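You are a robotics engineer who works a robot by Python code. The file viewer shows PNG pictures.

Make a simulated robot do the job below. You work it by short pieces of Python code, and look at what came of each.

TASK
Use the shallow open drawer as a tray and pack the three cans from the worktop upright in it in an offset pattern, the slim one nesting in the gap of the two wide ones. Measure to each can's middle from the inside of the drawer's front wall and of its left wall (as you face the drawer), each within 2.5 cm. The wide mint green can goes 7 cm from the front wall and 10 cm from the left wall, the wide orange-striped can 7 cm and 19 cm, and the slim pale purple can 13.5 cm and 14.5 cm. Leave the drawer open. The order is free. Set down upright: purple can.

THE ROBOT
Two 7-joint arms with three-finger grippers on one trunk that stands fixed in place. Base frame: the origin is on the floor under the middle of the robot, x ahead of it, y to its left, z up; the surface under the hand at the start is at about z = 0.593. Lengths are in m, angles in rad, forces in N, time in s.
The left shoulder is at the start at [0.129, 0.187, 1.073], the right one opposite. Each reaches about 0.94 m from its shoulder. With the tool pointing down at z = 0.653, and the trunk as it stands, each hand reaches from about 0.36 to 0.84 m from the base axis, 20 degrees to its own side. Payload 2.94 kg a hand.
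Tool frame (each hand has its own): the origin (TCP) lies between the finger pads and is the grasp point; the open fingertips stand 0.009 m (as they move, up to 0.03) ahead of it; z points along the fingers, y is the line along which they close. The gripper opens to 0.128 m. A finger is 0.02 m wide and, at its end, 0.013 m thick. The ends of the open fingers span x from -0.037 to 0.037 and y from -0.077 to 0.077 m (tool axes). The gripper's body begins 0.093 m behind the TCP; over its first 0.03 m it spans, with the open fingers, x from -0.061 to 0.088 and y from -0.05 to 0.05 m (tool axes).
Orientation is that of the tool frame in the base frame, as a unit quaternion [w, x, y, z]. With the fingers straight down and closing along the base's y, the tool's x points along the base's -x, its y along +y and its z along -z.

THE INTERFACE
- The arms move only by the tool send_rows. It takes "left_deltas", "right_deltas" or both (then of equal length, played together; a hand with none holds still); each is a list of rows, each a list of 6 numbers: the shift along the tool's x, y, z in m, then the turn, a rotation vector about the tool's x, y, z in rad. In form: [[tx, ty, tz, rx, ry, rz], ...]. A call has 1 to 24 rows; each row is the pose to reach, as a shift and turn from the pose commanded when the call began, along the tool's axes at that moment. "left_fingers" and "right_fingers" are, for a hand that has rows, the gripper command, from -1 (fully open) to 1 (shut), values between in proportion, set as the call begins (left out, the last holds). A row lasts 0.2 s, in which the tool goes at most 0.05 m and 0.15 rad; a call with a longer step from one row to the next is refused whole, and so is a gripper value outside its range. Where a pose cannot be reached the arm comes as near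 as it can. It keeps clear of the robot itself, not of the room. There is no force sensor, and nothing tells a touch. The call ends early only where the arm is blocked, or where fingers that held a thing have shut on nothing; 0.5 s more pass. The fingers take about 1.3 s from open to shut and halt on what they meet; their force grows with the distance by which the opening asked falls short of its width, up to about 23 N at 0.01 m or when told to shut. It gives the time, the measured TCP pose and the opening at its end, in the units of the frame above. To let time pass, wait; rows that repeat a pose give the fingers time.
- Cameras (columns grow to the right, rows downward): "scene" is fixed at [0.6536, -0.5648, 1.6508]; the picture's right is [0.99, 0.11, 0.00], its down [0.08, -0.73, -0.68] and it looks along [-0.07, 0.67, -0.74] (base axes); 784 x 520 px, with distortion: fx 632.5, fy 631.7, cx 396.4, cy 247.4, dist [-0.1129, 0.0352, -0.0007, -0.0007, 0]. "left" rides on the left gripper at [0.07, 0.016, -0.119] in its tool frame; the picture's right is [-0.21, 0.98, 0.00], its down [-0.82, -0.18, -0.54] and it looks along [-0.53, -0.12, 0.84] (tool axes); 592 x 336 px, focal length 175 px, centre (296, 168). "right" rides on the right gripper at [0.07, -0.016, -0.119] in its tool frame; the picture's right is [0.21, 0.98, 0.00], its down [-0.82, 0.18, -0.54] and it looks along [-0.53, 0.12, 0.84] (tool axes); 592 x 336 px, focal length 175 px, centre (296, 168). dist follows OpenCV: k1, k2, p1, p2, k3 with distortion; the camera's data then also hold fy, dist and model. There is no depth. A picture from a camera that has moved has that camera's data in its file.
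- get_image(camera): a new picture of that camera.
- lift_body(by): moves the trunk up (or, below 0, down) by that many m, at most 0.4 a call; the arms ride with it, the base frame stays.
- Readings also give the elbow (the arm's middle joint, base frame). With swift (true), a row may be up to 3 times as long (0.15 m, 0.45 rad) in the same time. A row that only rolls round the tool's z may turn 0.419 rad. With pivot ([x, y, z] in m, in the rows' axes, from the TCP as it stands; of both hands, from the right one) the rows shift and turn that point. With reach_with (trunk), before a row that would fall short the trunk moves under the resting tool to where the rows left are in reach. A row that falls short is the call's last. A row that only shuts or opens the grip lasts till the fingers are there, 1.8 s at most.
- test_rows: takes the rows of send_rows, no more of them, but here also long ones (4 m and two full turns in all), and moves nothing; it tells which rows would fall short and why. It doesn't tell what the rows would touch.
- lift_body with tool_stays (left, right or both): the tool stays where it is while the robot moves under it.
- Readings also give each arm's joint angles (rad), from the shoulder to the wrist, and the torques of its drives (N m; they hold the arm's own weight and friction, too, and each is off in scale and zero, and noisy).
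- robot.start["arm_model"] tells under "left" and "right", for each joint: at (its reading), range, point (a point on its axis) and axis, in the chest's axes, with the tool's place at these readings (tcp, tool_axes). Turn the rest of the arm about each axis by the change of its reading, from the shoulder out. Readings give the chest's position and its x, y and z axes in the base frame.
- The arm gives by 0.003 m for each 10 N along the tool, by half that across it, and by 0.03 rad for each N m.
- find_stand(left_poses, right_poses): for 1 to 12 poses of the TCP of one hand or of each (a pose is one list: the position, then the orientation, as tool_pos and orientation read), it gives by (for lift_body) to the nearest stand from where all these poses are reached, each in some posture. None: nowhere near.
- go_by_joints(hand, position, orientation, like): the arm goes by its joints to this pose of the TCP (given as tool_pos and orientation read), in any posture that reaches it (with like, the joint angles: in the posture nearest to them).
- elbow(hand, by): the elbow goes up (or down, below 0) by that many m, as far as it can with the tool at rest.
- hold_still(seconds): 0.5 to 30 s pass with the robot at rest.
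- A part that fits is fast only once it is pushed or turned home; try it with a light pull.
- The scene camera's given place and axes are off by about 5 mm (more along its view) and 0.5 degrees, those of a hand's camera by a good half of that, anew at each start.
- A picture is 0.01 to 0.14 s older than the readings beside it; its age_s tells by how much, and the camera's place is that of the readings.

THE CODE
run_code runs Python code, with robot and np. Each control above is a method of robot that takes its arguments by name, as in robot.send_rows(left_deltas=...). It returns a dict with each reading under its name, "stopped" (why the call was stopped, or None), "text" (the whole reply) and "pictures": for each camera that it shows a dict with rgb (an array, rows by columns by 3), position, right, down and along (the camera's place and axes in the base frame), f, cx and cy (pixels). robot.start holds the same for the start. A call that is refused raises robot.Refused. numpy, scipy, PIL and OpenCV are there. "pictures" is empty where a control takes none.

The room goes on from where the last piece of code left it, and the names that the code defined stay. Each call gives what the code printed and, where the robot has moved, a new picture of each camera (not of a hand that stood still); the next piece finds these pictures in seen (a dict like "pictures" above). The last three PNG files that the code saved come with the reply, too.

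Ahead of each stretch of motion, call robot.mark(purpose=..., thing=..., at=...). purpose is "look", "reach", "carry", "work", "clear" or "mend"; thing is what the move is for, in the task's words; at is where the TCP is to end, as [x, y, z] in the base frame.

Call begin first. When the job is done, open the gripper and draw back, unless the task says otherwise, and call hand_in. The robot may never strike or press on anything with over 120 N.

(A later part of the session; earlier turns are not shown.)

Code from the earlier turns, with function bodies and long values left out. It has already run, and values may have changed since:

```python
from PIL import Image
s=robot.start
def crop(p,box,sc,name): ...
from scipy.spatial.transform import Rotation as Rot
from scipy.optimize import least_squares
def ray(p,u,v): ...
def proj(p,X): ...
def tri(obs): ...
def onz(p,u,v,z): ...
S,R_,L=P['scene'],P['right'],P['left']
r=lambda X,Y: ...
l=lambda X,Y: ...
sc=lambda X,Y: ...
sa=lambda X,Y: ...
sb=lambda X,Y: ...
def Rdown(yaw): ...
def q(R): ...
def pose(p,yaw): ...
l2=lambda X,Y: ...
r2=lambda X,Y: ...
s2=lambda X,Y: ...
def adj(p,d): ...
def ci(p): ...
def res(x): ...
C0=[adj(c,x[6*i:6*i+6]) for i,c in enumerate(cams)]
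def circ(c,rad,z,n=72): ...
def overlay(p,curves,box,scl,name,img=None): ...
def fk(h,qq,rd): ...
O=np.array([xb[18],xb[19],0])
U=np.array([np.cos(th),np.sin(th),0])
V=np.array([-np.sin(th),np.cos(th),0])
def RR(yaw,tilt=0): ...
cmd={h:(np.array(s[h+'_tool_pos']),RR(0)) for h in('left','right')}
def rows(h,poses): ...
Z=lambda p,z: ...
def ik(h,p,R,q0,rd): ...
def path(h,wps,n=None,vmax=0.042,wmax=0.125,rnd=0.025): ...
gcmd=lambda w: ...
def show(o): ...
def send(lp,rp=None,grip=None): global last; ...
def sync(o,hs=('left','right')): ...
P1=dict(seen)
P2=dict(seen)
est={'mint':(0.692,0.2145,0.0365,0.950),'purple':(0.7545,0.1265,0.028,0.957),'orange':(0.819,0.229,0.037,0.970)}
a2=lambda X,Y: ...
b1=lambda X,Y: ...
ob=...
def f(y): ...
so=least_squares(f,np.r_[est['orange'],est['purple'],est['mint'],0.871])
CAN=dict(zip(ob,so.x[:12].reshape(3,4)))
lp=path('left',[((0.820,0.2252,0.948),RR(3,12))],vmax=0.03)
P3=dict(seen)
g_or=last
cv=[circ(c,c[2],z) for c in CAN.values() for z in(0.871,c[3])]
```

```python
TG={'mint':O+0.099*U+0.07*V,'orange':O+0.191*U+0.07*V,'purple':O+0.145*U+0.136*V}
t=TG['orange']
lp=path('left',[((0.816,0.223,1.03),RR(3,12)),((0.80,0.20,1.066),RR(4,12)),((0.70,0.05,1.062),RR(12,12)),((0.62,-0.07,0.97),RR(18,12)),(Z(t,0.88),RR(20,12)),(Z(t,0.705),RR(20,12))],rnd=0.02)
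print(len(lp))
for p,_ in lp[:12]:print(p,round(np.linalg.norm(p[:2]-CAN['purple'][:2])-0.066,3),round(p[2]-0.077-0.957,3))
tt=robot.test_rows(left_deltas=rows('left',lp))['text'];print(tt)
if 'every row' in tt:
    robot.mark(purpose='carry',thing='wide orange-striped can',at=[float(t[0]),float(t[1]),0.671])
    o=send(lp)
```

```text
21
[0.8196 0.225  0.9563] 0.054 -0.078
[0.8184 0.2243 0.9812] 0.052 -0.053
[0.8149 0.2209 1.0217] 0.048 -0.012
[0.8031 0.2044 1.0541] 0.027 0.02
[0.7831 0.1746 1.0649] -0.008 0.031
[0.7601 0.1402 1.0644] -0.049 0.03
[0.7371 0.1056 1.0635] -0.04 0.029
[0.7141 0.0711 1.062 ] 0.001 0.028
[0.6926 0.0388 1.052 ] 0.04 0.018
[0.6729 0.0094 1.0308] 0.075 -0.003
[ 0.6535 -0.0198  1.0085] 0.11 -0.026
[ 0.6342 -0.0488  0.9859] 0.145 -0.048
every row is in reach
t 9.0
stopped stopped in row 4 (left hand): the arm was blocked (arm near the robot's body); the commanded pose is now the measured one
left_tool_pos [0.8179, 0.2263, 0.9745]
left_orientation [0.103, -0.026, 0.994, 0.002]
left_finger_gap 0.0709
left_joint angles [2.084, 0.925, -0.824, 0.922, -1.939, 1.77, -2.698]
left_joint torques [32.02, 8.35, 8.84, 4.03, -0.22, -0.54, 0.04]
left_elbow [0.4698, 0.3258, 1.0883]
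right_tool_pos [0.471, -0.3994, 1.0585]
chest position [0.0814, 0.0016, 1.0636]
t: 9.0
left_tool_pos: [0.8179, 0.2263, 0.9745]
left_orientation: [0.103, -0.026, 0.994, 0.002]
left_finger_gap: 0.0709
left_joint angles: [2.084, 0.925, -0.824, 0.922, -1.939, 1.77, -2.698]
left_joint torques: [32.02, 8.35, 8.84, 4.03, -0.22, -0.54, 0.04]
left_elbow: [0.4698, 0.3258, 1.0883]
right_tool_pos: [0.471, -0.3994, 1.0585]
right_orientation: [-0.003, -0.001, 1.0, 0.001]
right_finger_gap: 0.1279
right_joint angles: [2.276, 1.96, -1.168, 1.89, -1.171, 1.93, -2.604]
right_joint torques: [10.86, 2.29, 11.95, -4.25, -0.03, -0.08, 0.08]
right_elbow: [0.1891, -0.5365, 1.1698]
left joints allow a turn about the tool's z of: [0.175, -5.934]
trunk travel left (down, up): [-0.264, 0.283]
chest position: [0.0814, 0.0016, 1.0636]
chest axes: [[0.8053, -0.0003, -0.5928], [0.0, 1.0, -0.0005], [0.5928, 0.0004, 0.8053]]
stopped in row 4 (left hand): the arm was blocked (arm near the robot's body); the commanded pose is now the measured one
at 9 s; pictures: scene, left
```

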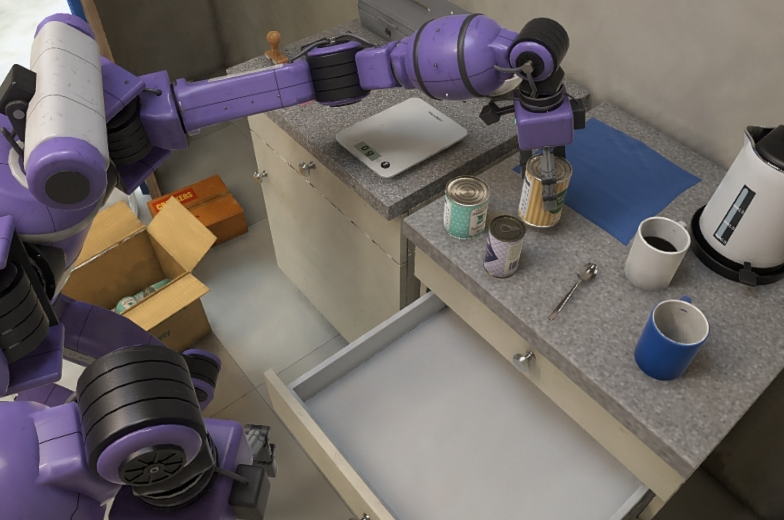

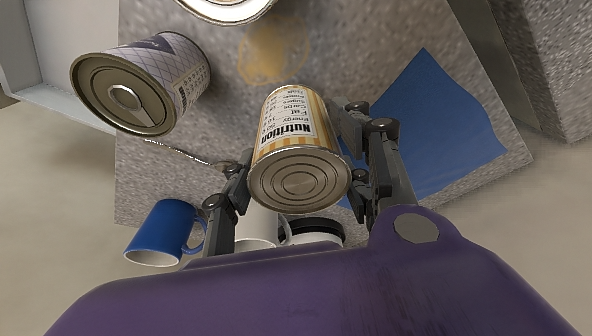

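```python
sync(last,('left',));P4=dict(seen)
crop(seen['scene'],(0,0,330,260),4,'a.png')
crop(seen['scene'],(330,0,630,290),4,'b.png')
qq=np.array(g_or['left_joint angles'])
for p,R in lp[:8]:
    qq,e=ik('left',np.array(p),R,qq,s);print(np.array(p),qq.round(2),round(e,3),fk('left',qq,s)[2][3])
for nm,w in {'up':[((0.818,0.226,z),RR(3,12)) for z in np.arange(0.99,1.2,0.02)],
 'up back':[((0.78,0.22,z),RR(3,12)) for z in np.arange(0.99,1.3,0.02)],
 'up tilt':[((0.78,0.22,z),RR(3,25)) for z in np.arange(0.99,1.4,0.02)],
 'up yaw':[((0.78,0.22,z),RR(35,12)) for z in np.arange(0.99,1.3,0.02)]}.items():
    print(nm,robot.test_rows(left_deltas=rows('left',w))['text'])
```

```text
[0.8196 0.225  0.9563] [ 2.19  0.99 -1.2   0.93 -1.66  1.59 -2.66] 0.0 [0.4598 0.3349 1.1194]
[0.8184 0.2243 0.9812] [ 2.24  0.99 -1.2   0.91 -1.66  1.63 -2.67] 0.0 [0.46   0.3296 1.1316]
[0.8149 0.2209 1.0217] [ 2.3   0.97 -1.2   0.85 -1.66  1.69 -2.69] 0.0 [0.4601 0.3187 1.152 ]
[0.8031 0.2044 1.0541] [ 2.36  0.96 -1.19  0.87 -1.65  1.75 -2.64] 0.0 [0.4582 0.3124 1.168 ]
[0.7831 0.1746 1.0649] [ 2.37  0.97 -1.18  0.99 -1.63  1.78 -2.51] 0.0 [0.4559 0.3149 1.1725]
[0.7601 0.1402 1.0644] [ 2.37  0.97 -1.17  1.12 -1.62  1.8  -2.35] 0.0 [0.4556 0.3158 1.1723]
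[0.7371 0.1056 1.0635] [ 2.37  0.96 -1.17  1.22 -1.6   1.81 -2.19] 0.0 [0.4573 0.3108 1.173 ]
[0.7141 0.0711 1.062 ] [ 2.38  0.93 -1.16  1.3  -1.58  1.83 -2.05] 0.0 [0.4603 0.3012 1.1744]
up left hand would fall short: row 4, 5, 6, 7, 8, 9, 10, 11 (row 4: the arm would meet the robot's body; short by 0.019 m and 0.0 rad; the last pose is in reach with the trunk moved by 0.2 m; with reach_with the robot looks for a place from which the rows are in reach)
up back left hand would fall short: row 5, 6, 7, 8, 9, 10, 11, 12, 13, 14, 15, 16 (row 5: the arm would meet the robot's body; short by 0.016 m and 0.0 rad; the last pose is in reach with the trunk moved by 0.2 m; with reach_with the robot looks for a place from which the rows are in reach)
up tilt left hand would fall short: row 8, 9, 10, 11, 12, 13, 14, 15, 16, 17, 18, 19, 20, 21 (row 8: the arm would meet the robot's body; short by 0.01 m and 0.0 rad; the last pose is in reach with the trunk moved by 0.25 m; with reach_with the robot looks for a place from which the rows are in reach)
up yaw left hand would fall short: row 3, 4, 5, 6, 7, 8, 9, 10, 11, 12, 13, 14, 15, 16 (row 3: the arm would meet the robot's body; short by 0.019 m and 0.0 rad; no clear posture reaches the last pose from here; with reach_with the robot looks for a place from which the rows are in reach)
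at 9 s; pictures: scene, a.png, b.png
```

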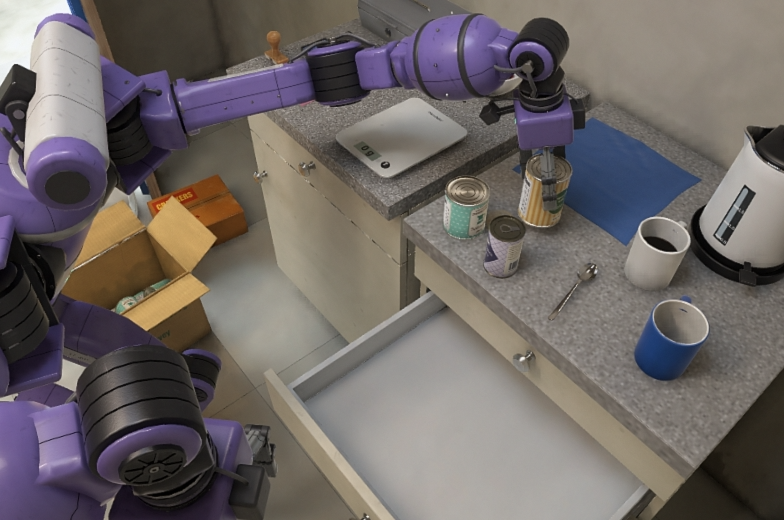

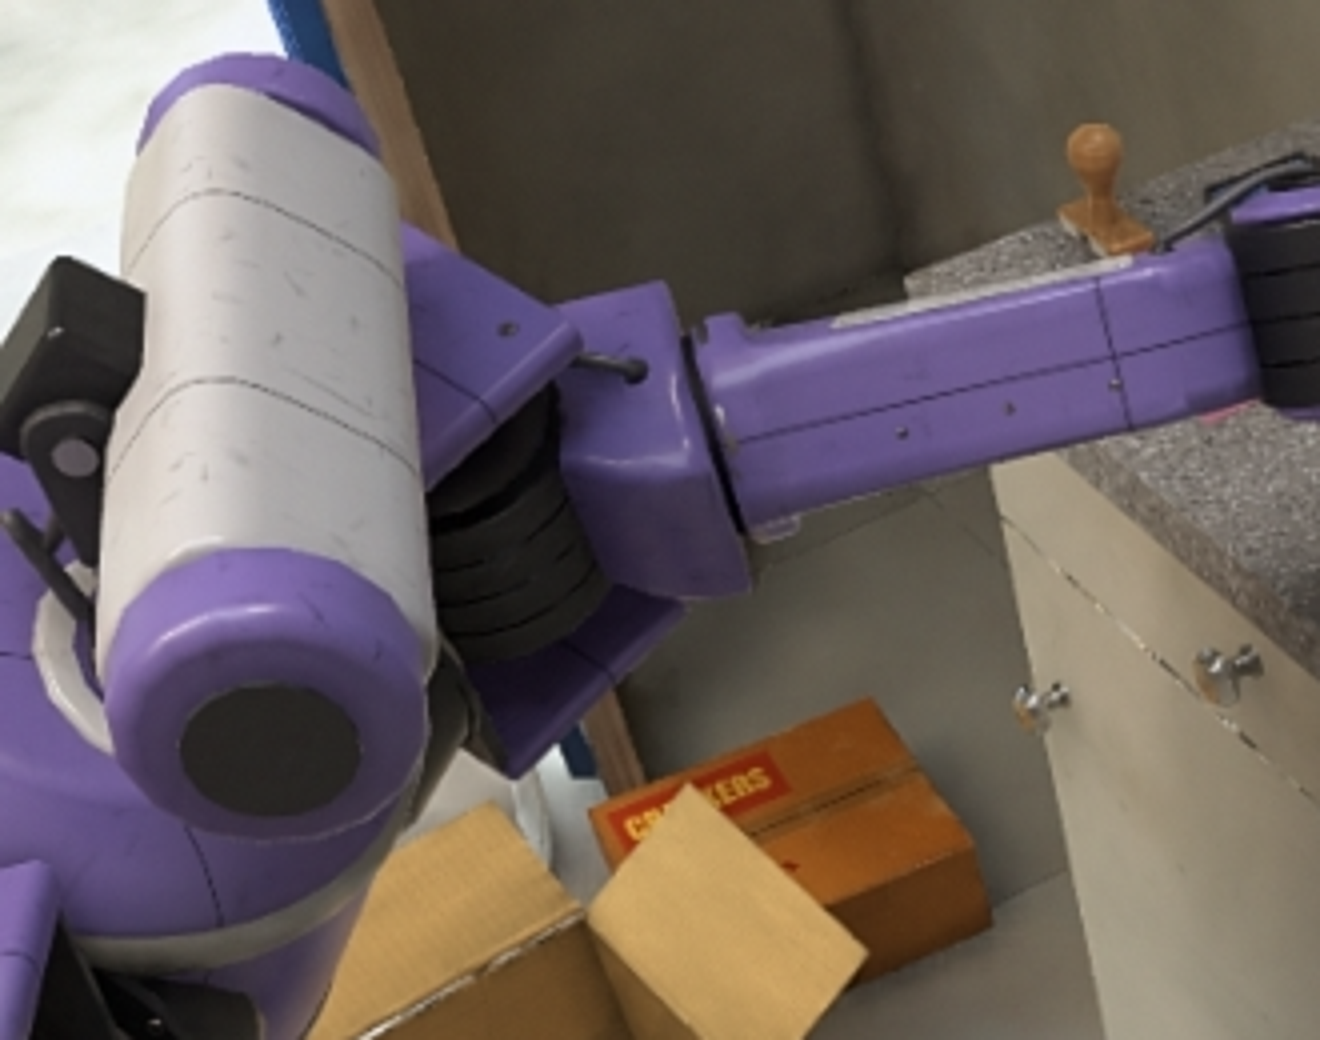

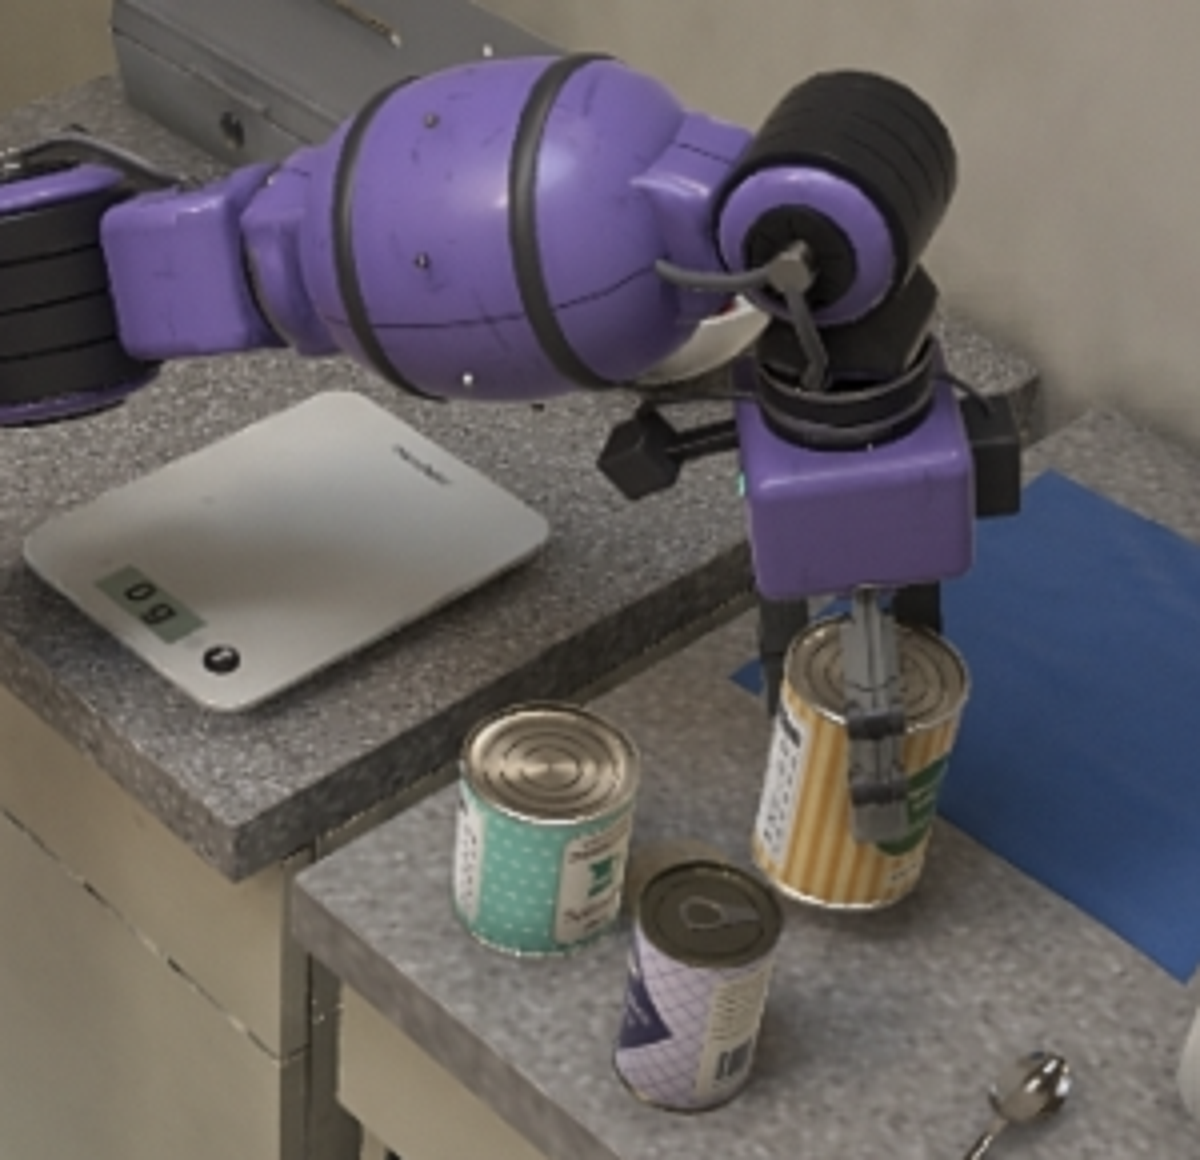

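```python
for dx in (0,0.02):
  sh=np.array([dx,0,-0.09])
  w=[((0.80,0.20,1.064),RR(4,12)),((0.70,0.05,1.062),RR(12,12)),((0.62,-0.07,0.97),RR(18,12)),(Z(t,0.88),RR(20,12)),(Z(t,0.668),RR(20,12)),(Z(t,0.85),RR(50,5)),
  ((0.756,0.124,1.0),RR(105)),((0.756,0.124,0.935),RR(105)),((0.756,0.124,0.97),RR(105)),(Z(TG['purple'],0.95),RR(68)),(Z(TG['purple'],0.655),RR(68)),(Z(TG['purple'],0.95),RR(50)),
  ((0.692,0.2145,1.0),RR(30)),((0.692,0.2145,0.928),RR(30)),((0.692,0.2145,0.97),RR(30)),(Z(TG['mint'],0.95),RR(0)),(Z(TG['mint'],0.648),RR(0)),(Z(TG['mint'],0.85),RR(0))]
  w=[(np.array(p)+sh,R) for p,R in w]
  print(dx,robot.test_rows(left_deltas=rows('left',w))['text'])
for xx in (0.74,0.756,0.77,0.785):
    print(xx,[robot.find_stand(left_poses=[[xx,0.124,z]+[float(a) for a in q(RR(105))]])['text'] for z in (0.935,1.0,1.1,1.15,1.2,1.25)])
```

```text
0 every row is in reach
0.02 every row is in reach
0.74 ['by: 0.0', 'by: 0.1', 'by: 0.1', 'by: 0.2', 'by: None', 'by: None']
0.756 ['by: 0.0', 'by: 0.1', 'by: None', 'by: None', 'by: None', 'by: None']
0.77 ['by: 0.0', 'by: 0.1', 'by: None', 'by: None', 'by: None', 'by: None']
0.785 ['by: 0.0', 'by: None', 'by: None', 'by: None', 'by: None', 'by: None']
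at 9 s; pictures: scene
```

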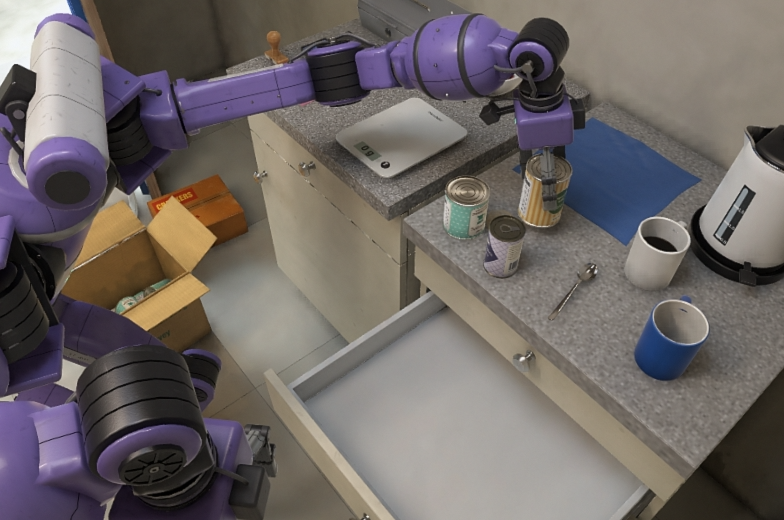

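```python
robot.mark(purpose='carry',thing='wide orange-striped can',at=[float(t[0]),float(t[1]),0.671])
last=robot.lift_body(by=0.09);print(last['text'])
```

```text
t: 10.6
left_tool_pos: [0.8174, 0.2262, 1.0592]
left_orientation: [0.107, -0.025, 0.994, 0.001]
left_finger_gap: 0.0218
left_joint angles: [2.086, 0.871, -0.843, 0.805, -1.946, 1.759, -2.758]
left_joint torques: [30.35, 6.41, 6.31, 2.28, -0.19, -0.28, -0.11]
left_elbow: [0.4614, 0.3044, 1.1756]
right_tool_pos: [0.4687, -0.4003, 1.1374]
right_orientation: [0.002, -0.001, 1.0, 0.002]
right_finger_gap: 0.1279
right_joint angles: [1.737, 1.904, -0.651, 1.819, -1.162, 1.958, -2.609]
right_joint torques: [12.33, 14.98, 11.59, -4.07, 0.02, -0.08, 0.14]
right_elbow: [0.1871, -0.5315, 1.2366]
trunk travel left (down, up): [-0.333, 0.214]
chest position: [0.0682, -0.0001, 1.1297]
chest axes: [[0.8396, 0.0001, -0.5433], [0.0, 1.0, 0.0002], [0.5433, -0.0002, 0.8396]]
stopped: the held thing left the tool; the commanded pose is now the measured one
at 11 s; pictures: scene, right, left
```

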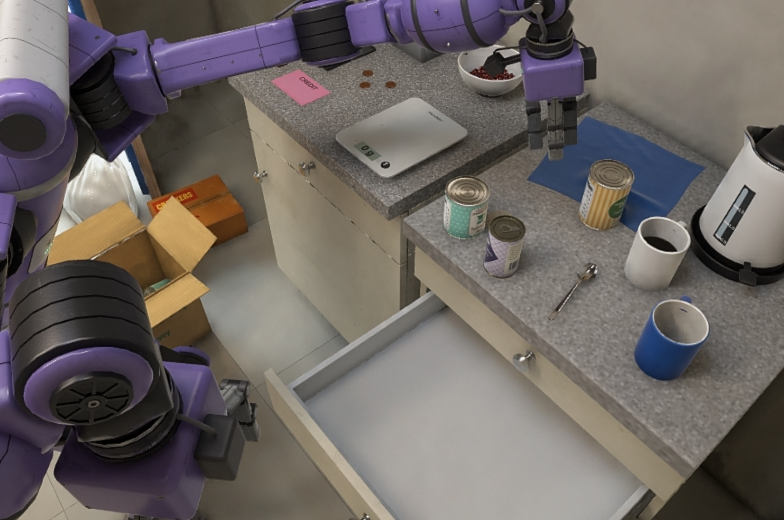

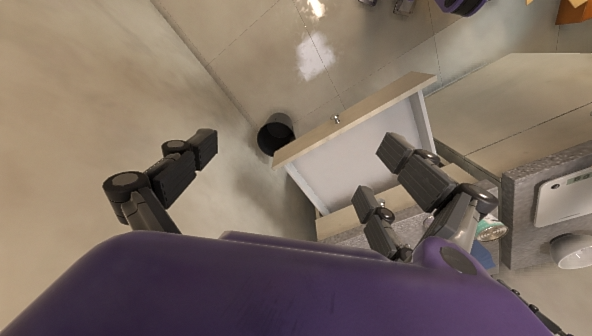

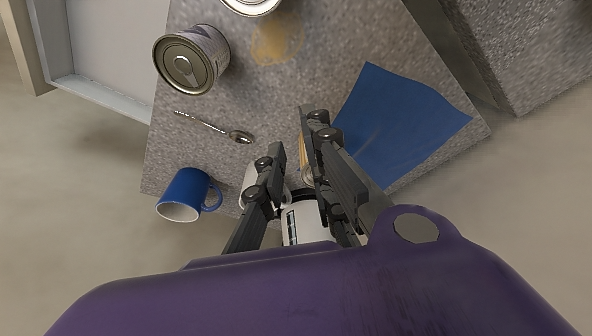

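```python
sync(last);P5=dict(seen)
def cr(p,box,scl):
    im=Image.fromarray(p['rgb']).crop(box);return im.resize((im.width*scl,im.height*scl),Image.LANCZOS)
def side(ims,name):
    W=sum(i.width for i in ims);H=max(i.height for i in ims);o=Image.new('RGB',(W,H));x=0
    for i in ims:o.paste(i,(x,0));x+=i.width
    o.save(name)
side([cr(S,(510,155,580,245),10),cr(P5['scene'],(570,150,640,240),10)],'a.png')
side([cr(P3['left'],(190,60,420,260),4),cr(P4['left'],(190,60,420,260),4)],'b.png')
o=robot.get_image(camera='left');print(o['text'])
cr(o['pictures']['left'],(200,50,480,270),5).save('c.png')
```

```text
taken
at 11 s; pictures: a.png, b.png, c.png
```

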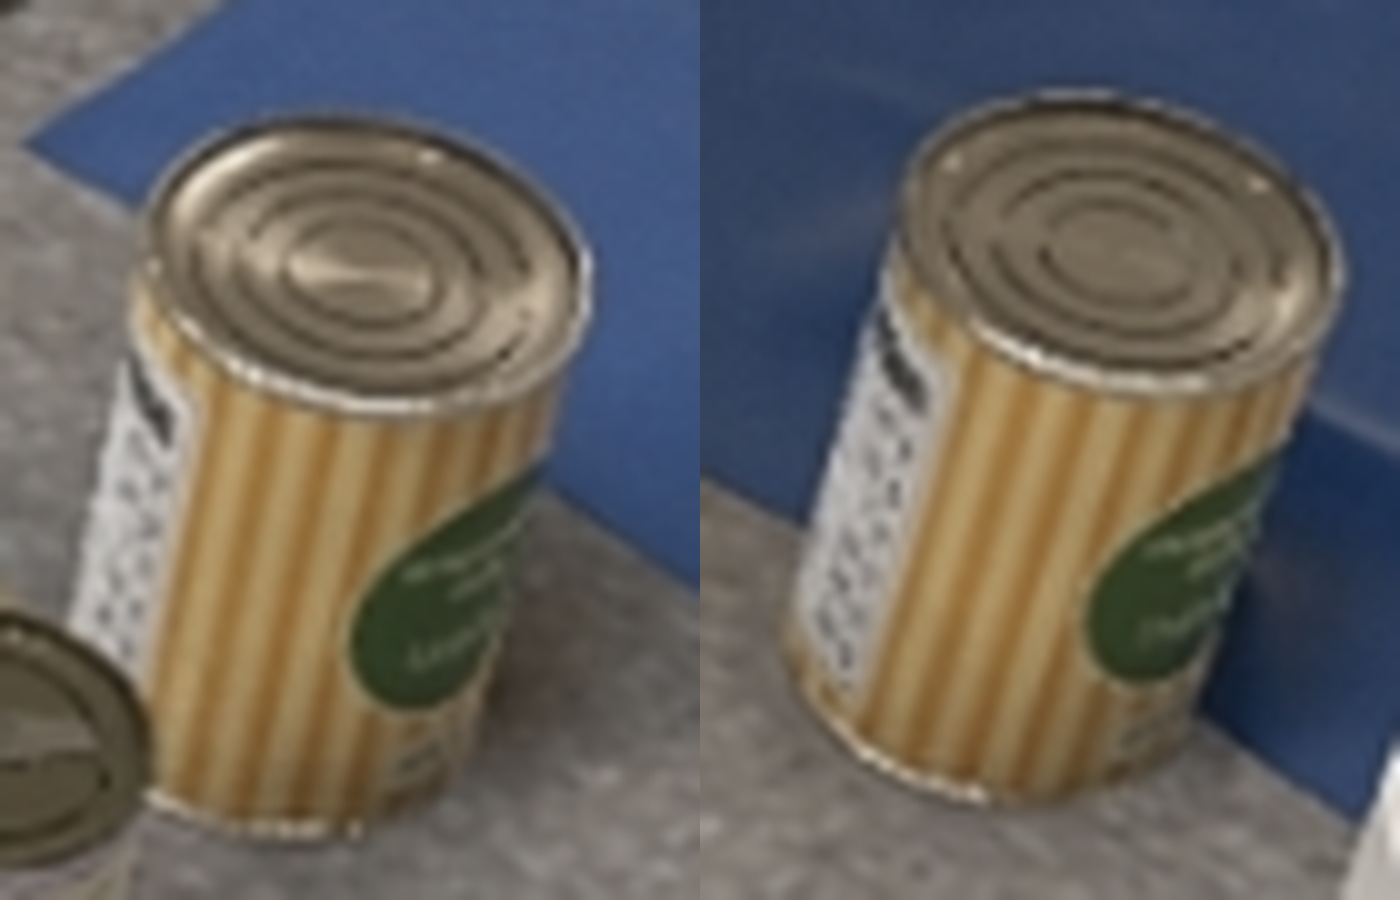

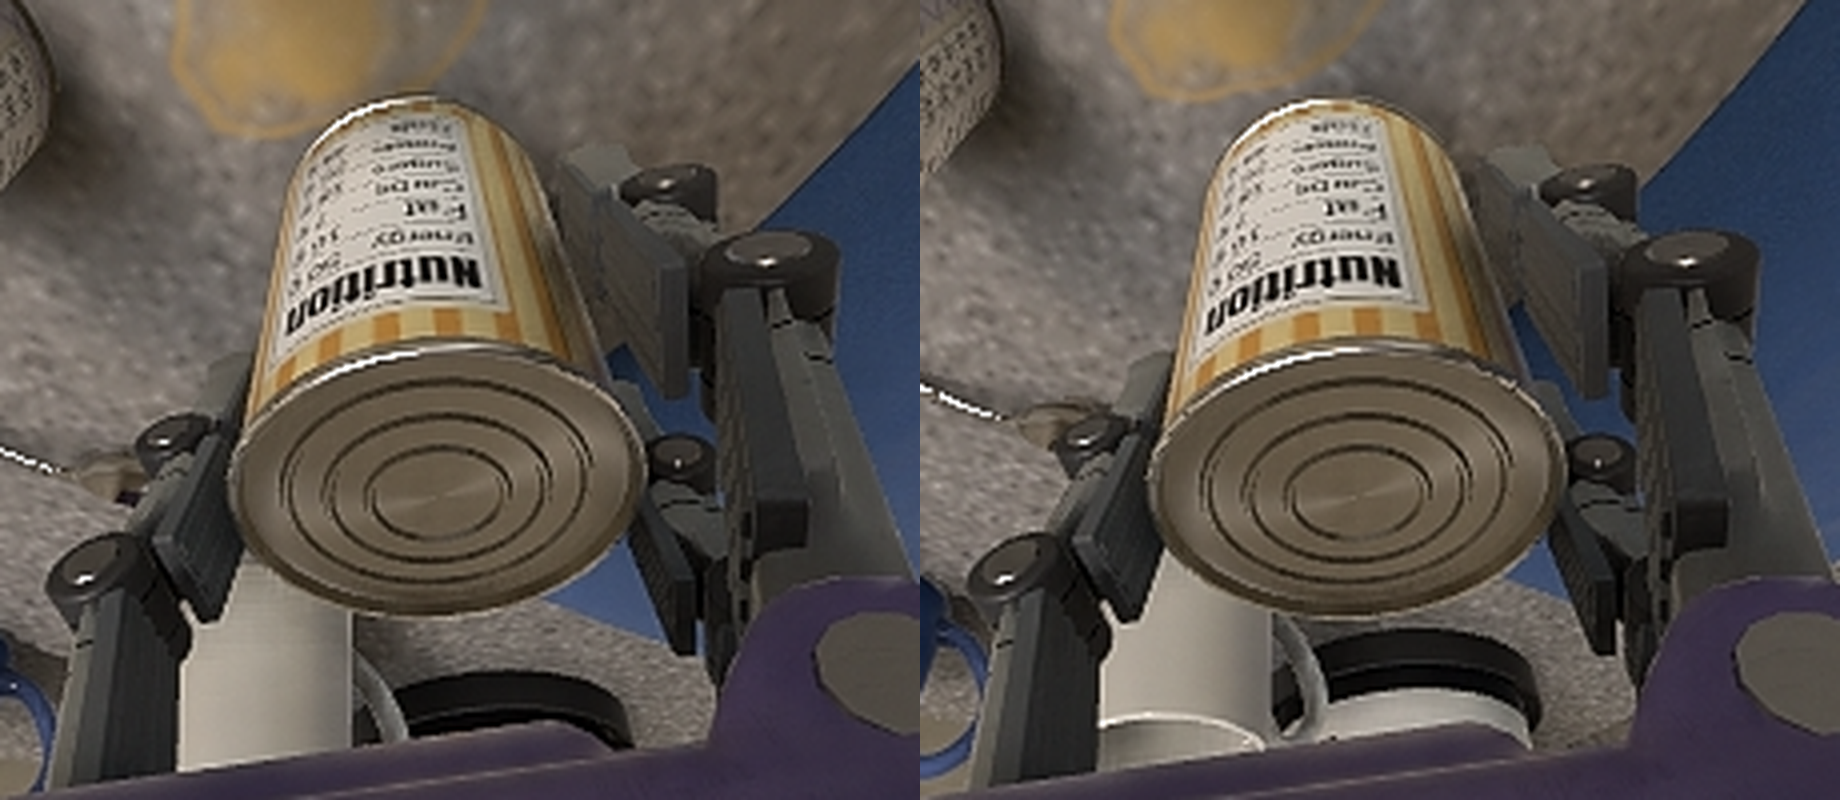

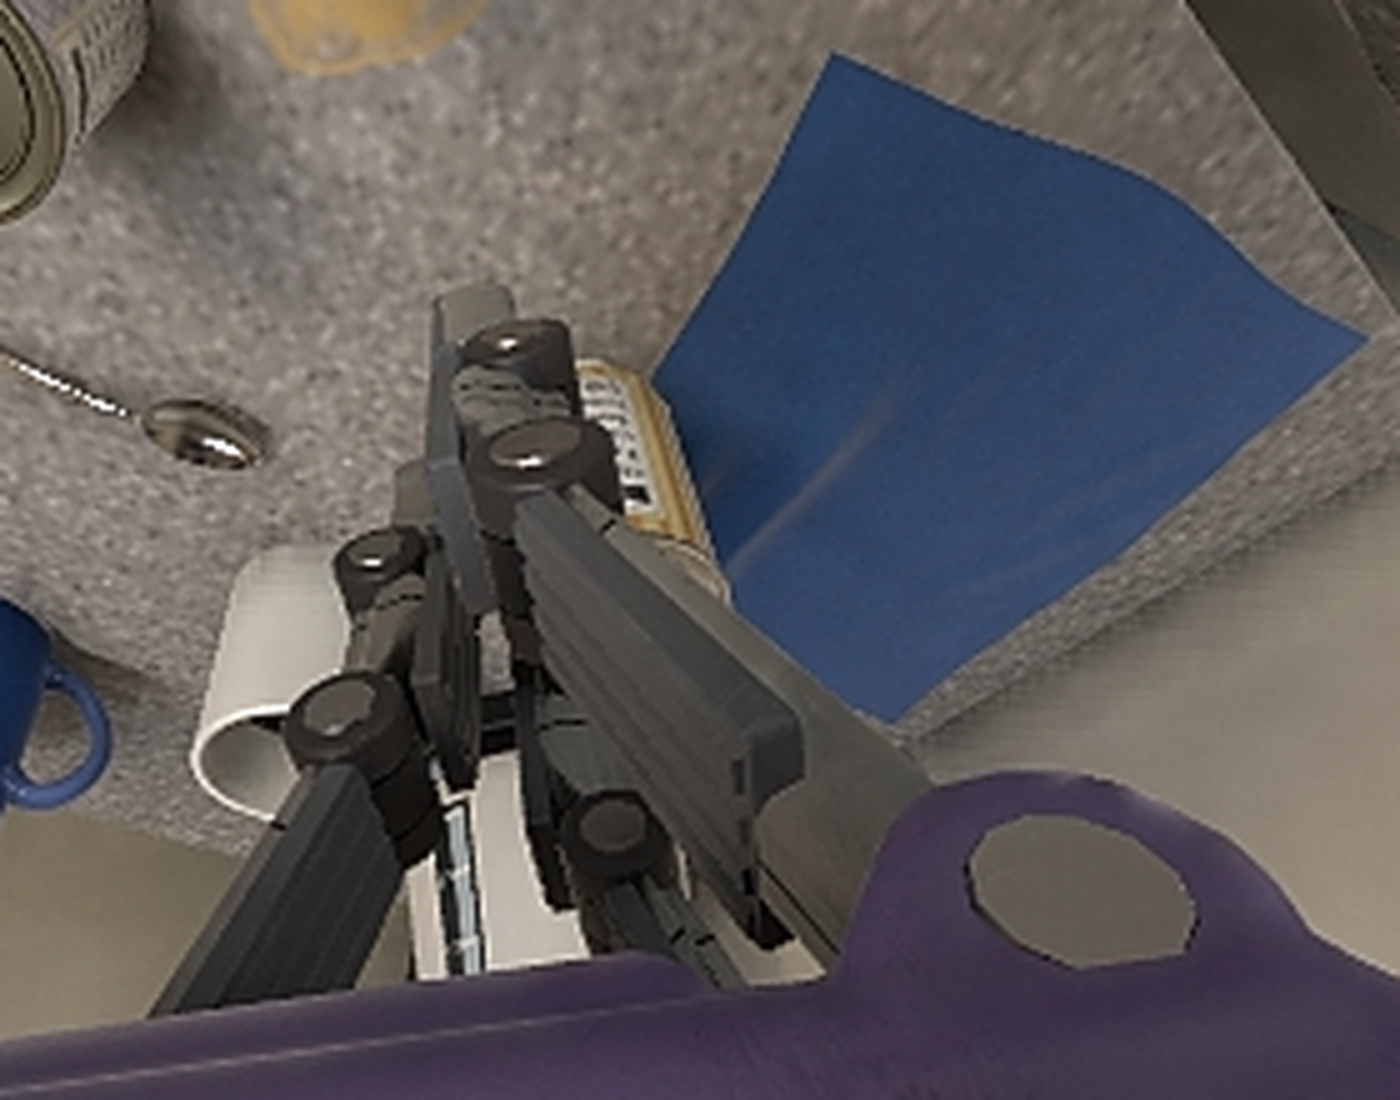

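```python
L6=o['pictures']['left']
S6=robot.get_image(camera='scene')['pictures']['scene']
side([cr(S,(480,100,740,330),3),cr(S6,(480,100,740,330),3)],'a.png')
cr(S6,(570,150,700,300),8).save('b.png')
def box(x0,x1,y0,y1,z0,z1):
    return np.array([[x0,y0,z0],[x1,y0,z0],[x1,y0,z1],[x0,y0,z1],[x0,y0,z0],[x0,y1,z0],[x1,y1,z0],[x1,y0,z0],[x1,y1,z0],[x1,y1,z1],[x1,y0,z1],[x1,y1,z1],[x0,y1,z1],[x0,y0,z1]])
def toolpose(o):
    w,x,y,z=o['left_orientation'];return np.array(o['left_tool_pos']),Rot.from_quat([x,y,z,w])
p,R=toolpose(g_or);g=0.0709/2
bs=[box(-.01,.01,-g,-g-.013,0,.025),box(.017,.037,g,g+.013,0,.025),box(-.037,-.017,g,g+.013,0,.025)]
overlay(P3['left'],[p+R.apply(b) for b in bs],(190,60,420,240),6,'c.png')
```

```text
at 11 s; pictures: a.png, b.png, c.png
```

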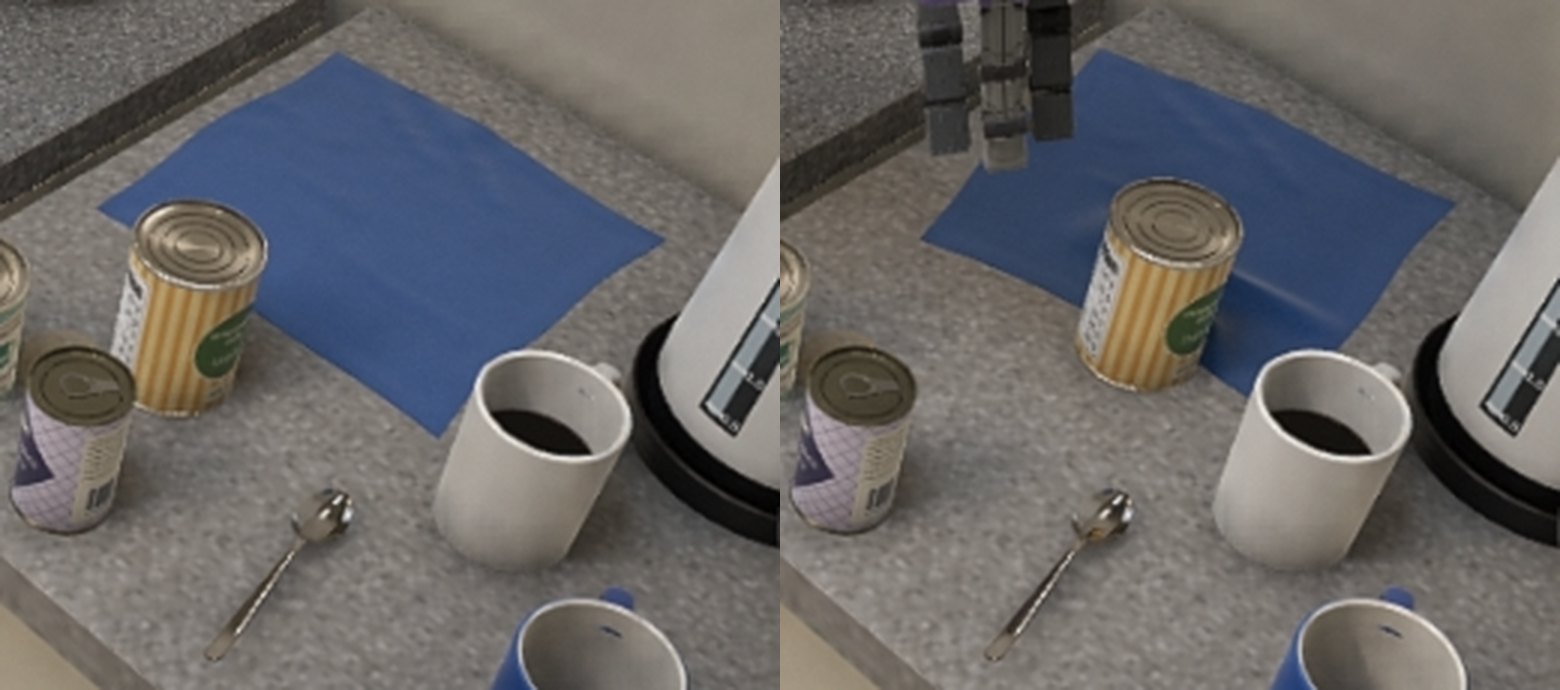

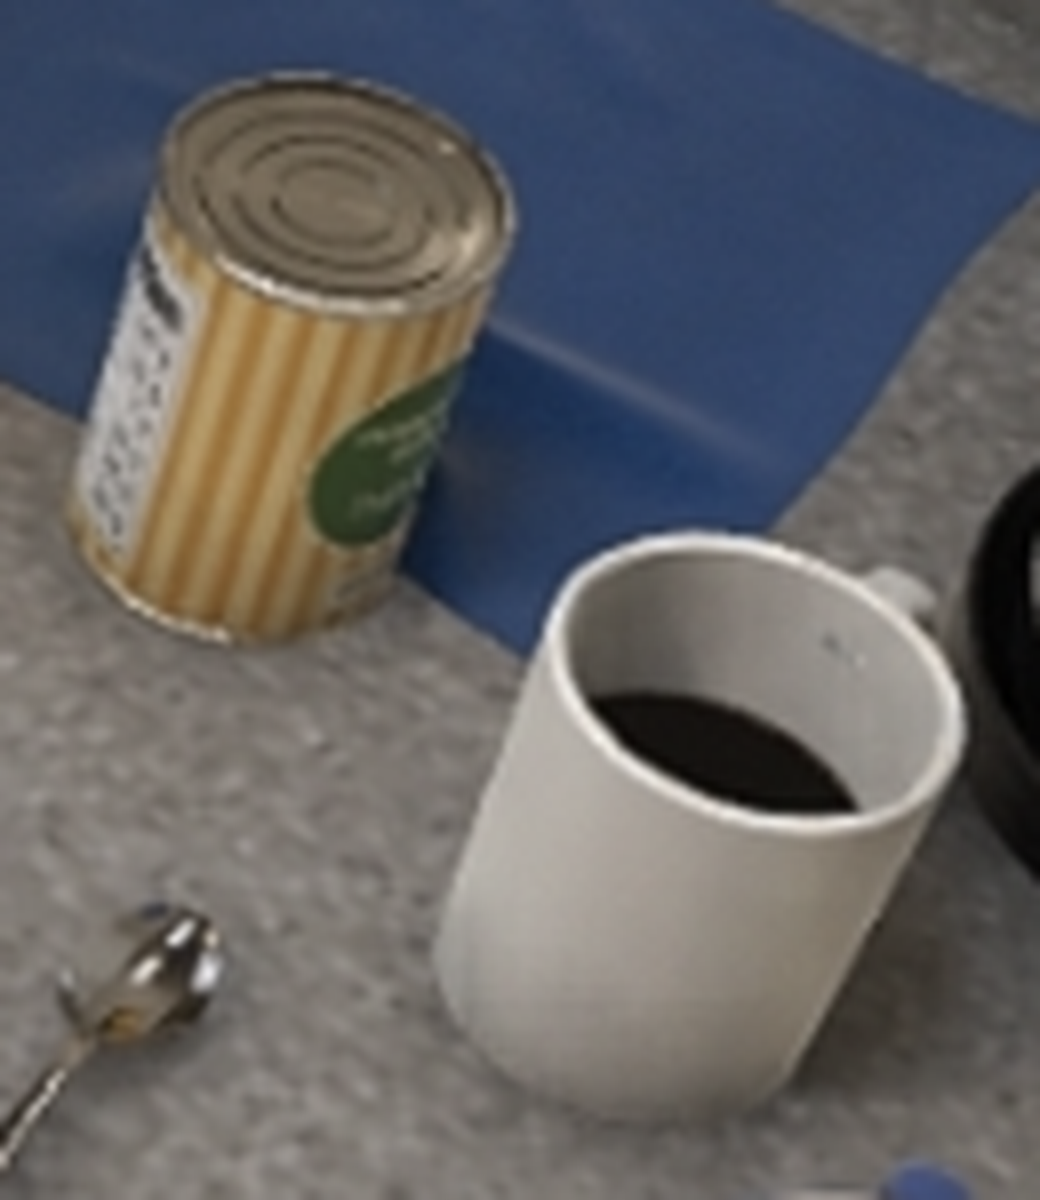

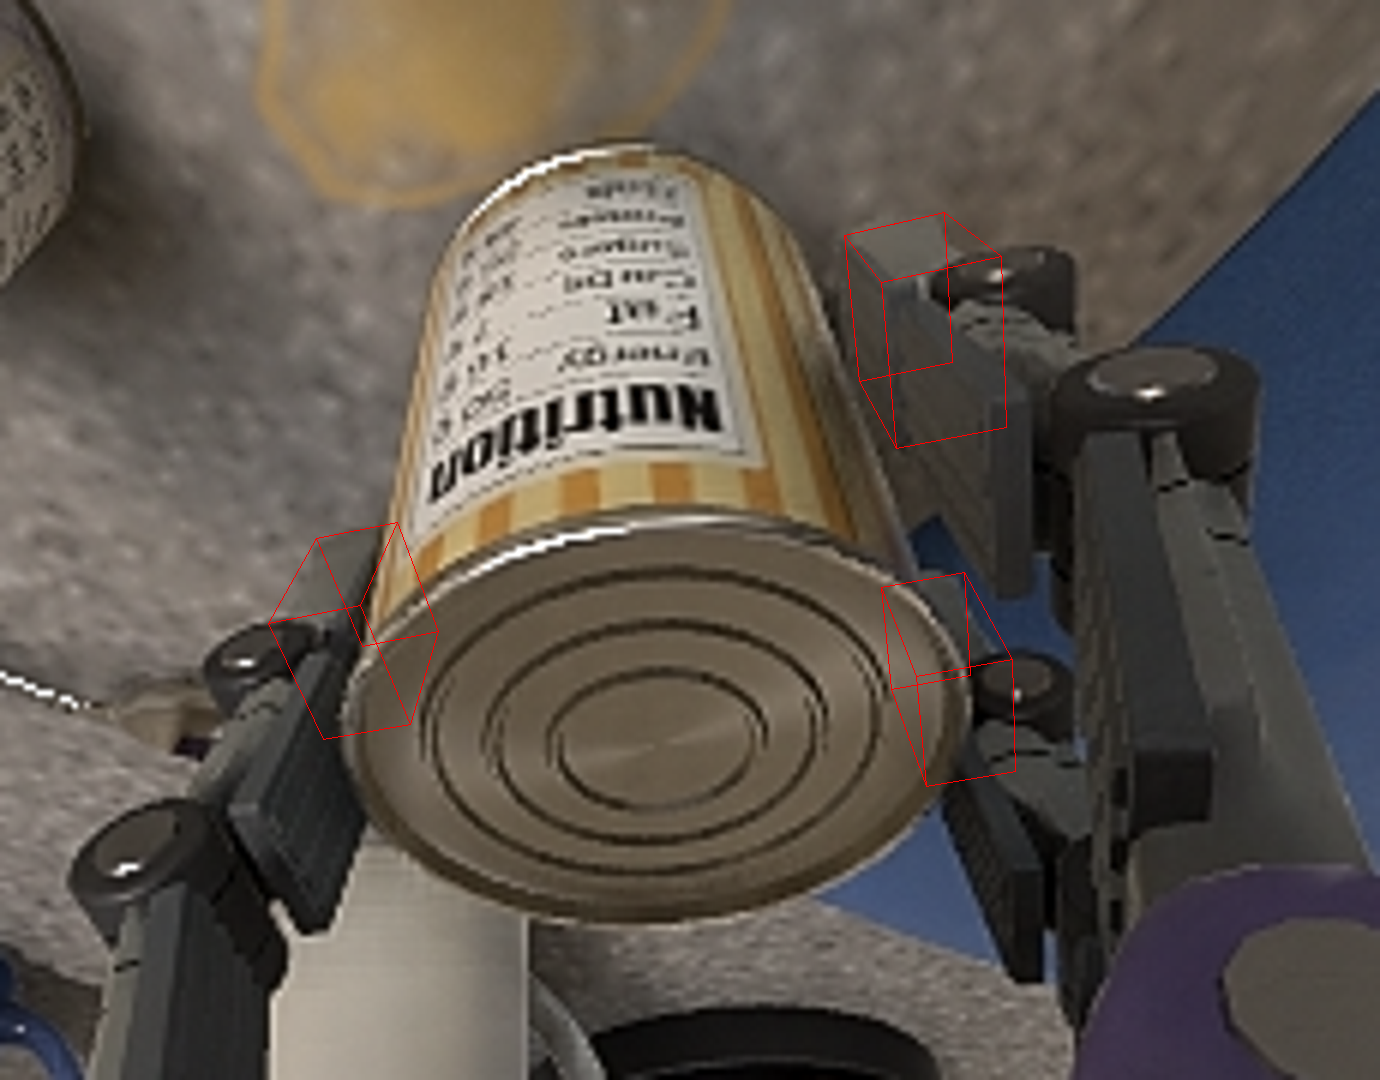

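```python
off=CAN['orange'][:2]-onz(C0[0],*sa(760,248)[1:],0.9705)[:2];print(off)
c_or=onz(C0[0],570+336/8,150+195/8,0.9715)[:2]+off;print(c_or)
for z in (0.96,0.97,0.98):print('mug',onz(C0[0],570+757/8,150+680/8,z))
for a,b in [((100,208),(921,238)),((336,52),(1103,49)),((665,239),(1456,204))]:
    print(onz(C0[0],480+a[0]/3,100+a[1]/3,.871),onz(C0[0],480+(b[0]-780)/3,100+b[1]/3,.871))
overlay(L6,[circ(c_or,0.0366,z) for z in (0.871,0.971)],(260,100,380,220),8,'a.png')
for tl in (40,45,50):
 for yw in (-45,-50):
  R0=RR(5,tl);hd=np.array([np.cos(np.radians(5)),np.sin(np.radians(5)),0])
  gp=Z(c_or,0.945)-0.006*hd
  w=[(gp-0.075*R0.apply([0,0,1]),R0),(gp,R0),(gp+[-0.005,0,0.05],R0),((0.87,0.10,1.0),RR(-12,tl)),((0.74,-0.08,1.0),RR(-35,tl)),(Z(t,0.9),RR(yw,tl)),(Z(t,0.665),RR(yw,tl))]
  print(tl,yw,robot.test_rows(left_deltas=rows('left',w))['text'])
  if yw==-45:
   qq=np.array(last['left_joint angles'])
   for p,R in w:
    qq,e=ik('left',np.array(p),R,qq,last);print(np.array(p),qq.round(2),round(e,3),fk('left',qq,last)[2][3])
```

```text
[ 0.0007 -0.0015]
[0.9307 0.2547]
mug [0.9984 0.134  0.96  ]
mug [0.9934 0.1238 0.97  ]
mug [0.9884 0.1136 0.98  ]
[0.7823 0.3722 0.871 ] [0.8071 0.3459 0.871 ]
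[0.954  0.5615 0.871 ] [0.9451 0.564  0.871 ]
[1.1454 0.3829 0.871 ] [1.1614 0.4195 0.871 ]
40 -45 every row is in reach
[0.8767 0.25   1.0025] [ 1.79  1.01 -0.79  1.21 -2.21  1.28 -2.51] 0.0 [0.4294 0.3767 1.0994]
[0.9247 0.2542 0.945 ] [ 1.81  0.87 -0.82  0.9  -2.23  1.11 -2.64] 0.0 [0.4503 0.3316 1.083 ]
[0.9197 0.2542 0.995 ] [ 1.87  0.9  -0.81  0.93 -2.21  1.19 -2.65] 0.0 [0.4512 0.3352 1.1061]
[0.87 0.1  1.  ] [ 1.85  0.85 -0.82  1.23 -2.16  1.25 -2.63] 0.0 [0.4558 0.3212 1.0929]
[ 0.74 -0.08  1.  ] [ 1.84  0.75 -0.86  1.6  -2.11  1.31 -2.59] 0.0 [0.4639 0.2904 1.0763]
[ 0.5996 -0.1031  0.9   ] [ 1.6   0.8  -0.93  2.03 -2.28  1.28 -2.44] 0.0 [0.4319 0.3282 1.0057]
[ 0.5996 -0.1031  0.665 ] [ 1.29  0.66 -1.12  1.72 -2.64  0.89 -2.5 ] 0.0 [0.3703 0.3164 0.8944]
40 -50 every row is in reach
45 -45 every row is in reach
[0.8718 0.2496 0.998 ] [ 1.72  1.04 -0.76  1.32 -2.29  1.22 -2.44] 0.0 [0.4174 0.3929 1.0849]
[0.9247 0.2542 0.945 ] [ 1.74  0.9  -0.8   1.01 -2.31  1.05 -2.56] 0.0 [0.4406 0.348  1.0692]
[0.9197 0.2542 0.995 ] [ 1.8   0.93 -0.78  1.04 -2.28  1.13 -2.57] 0.0 [0.442  0.352  1.0919]
[0.87 0.1  1.  ] [ 1.79  0.88 -0.8   1.31 -2.23  1.18 -2.57] 0.0 [0.4484 0.3351 1.0802]
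[ 0.74 -0.08  1.  ] [ 1.79  0.78 -0.85  1.67 -2.18  1.24 -2.55] 0.0 [0.4578 0.3032 1.0641]
[ 0.5996 -0.1031  0.9   ] [ 1.55  0.81 -0.92  2.07 -2.37  1.22 -2.42] 0.0 [0.4216 0.3395 0.993 ]
[ 0.5996 -0.1031  0.665 ] [ 1.23  0.67 -1.09  1.73 -2.75  0.81 -2.47] 0.0 [0.3544 0.325  0.8819]
45 -50 every row is in reach
50 -45 every row is in reach
[0.8674 0.2492 0.9932] [ 1.64  1.06 -0.73  1.42 -2.39  1.17 -2.36] 0.0 [0.4059 0.4054 1.0696]
[0.9247 0.2542 0.945 ] [ 1.68  0.92 -0.77  1.1  -2.41  1.   -2.48] 0.0 [0.4314 0.3604 1.0553]
[0.9197 0.2542 0.995 ] [ 1.74  0.96 -0.76  1.13 -2.37  1.08 -2.5 ] 0.0 [0.4333 0.3649 1.0777]
[0.87 0.1  1.  ] [ 1.74  0.89 -0.78  1.39 -2.32  1.12 -2.52] 0.0 [0.4408 0.3465 1.0667]
[ 0.74 -0.08  1.  ] [ 1.74  0.79 -0.83  1.72 -2.27  1.17 -2.52] 0.0 [0.4511 0.3143 1.0507]
[ 0.5996 -0.1031  0.9   ] [ 1.49  0.83 -0.91  2.11 -2.47  1.15 -2.4 ] 0.0 [0.41   0.3492 0.9784]
[ 0.5996 -0.1031  0.665 ] [ 1.17  0.67 -1.06  1.74 -2.85  0.73 -2.45] 0.0 [0.3366 0.3313 0.8682]
50 -50 every row is in reach
at 11 s; pictures: scene, left, a.png
```

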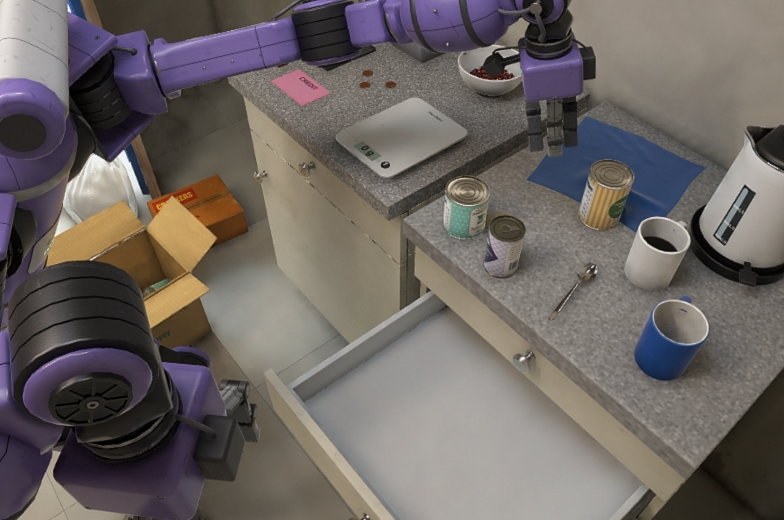

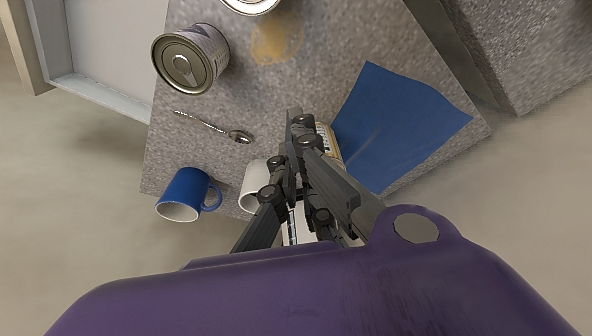

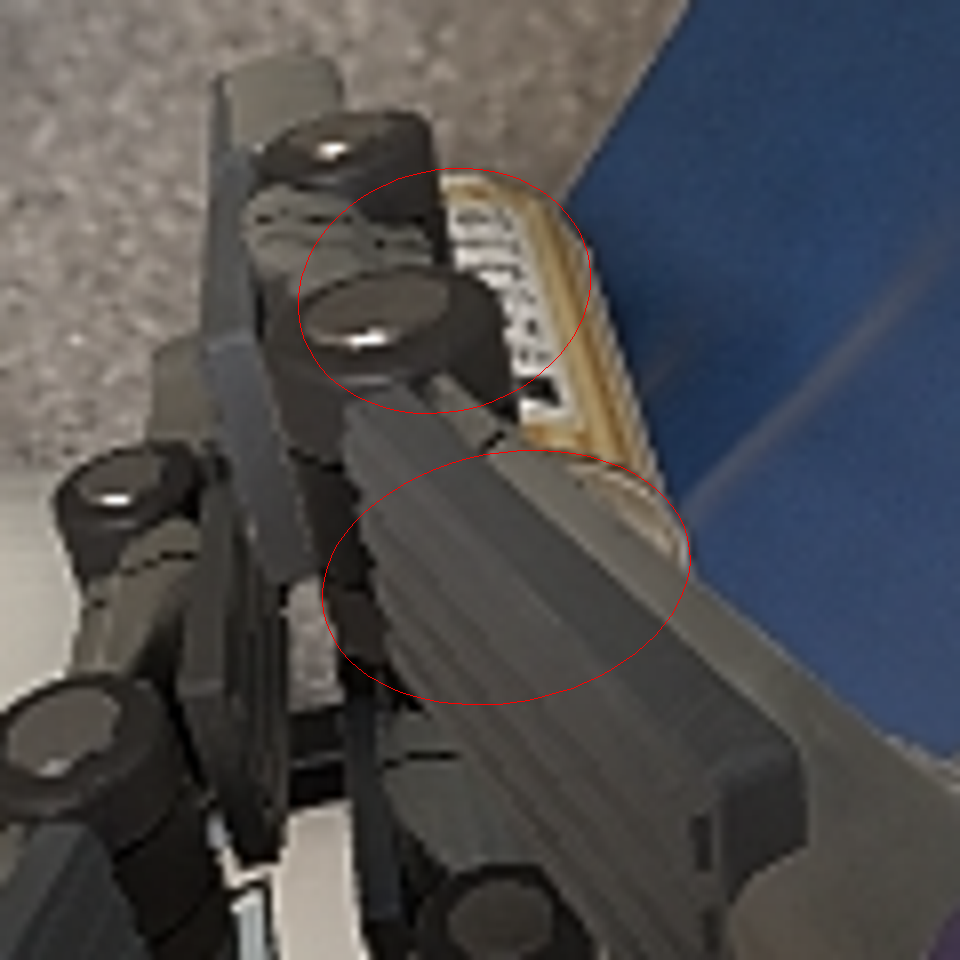

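```python
TL=42;R0=RR(5,TL)
gp=Z(c_or,0.940)-0.007*hd
lp=path('left',[(gp-0.085*R0.apply([0,0,1]),R0)],n=8)
tt=robot.test_rows(left_deltas=rows('left',lp+[(gp,R0)]))['text'];print(tt)
if 'every row' in tt:
    robot.mark(purpose='mend',thing='wide orange-striped can',at=[float(a) for a in gp])
    o=send(lp,grip=gcmd(0.108))
    Lh=robot.get_image(camera='left')['pictures']['left']
    overlay(Lh,[circ(c_or,0.0366,z) for z in (0.871,0.971)],(190,40,420,220),6,'a.png')
```

```text
every row is in reach
t 13.2
stopped None
left_tool_pos [0.8651, 0.2477, 1.0027]
left_orientation [0.356, -0.039, 0.934, 0.016]
left_finger_gap 0.1075
left_joint angles [1.773, 1.058, -0.824, 1.299, -2.21, 1.255, -2.445]
left_joint torques [26.35, 10.06, 9.92, 1.68, -0.84, -0.97, -0.01]
left_elbow [0.4219, 0.3921, 1.102]
right_tool_pos [0.4681, -0.4001, 1.1406]
chest position [0.0677, -0.0001, 1.1289]
at 13 s; pictures: scene, left, a.png
```

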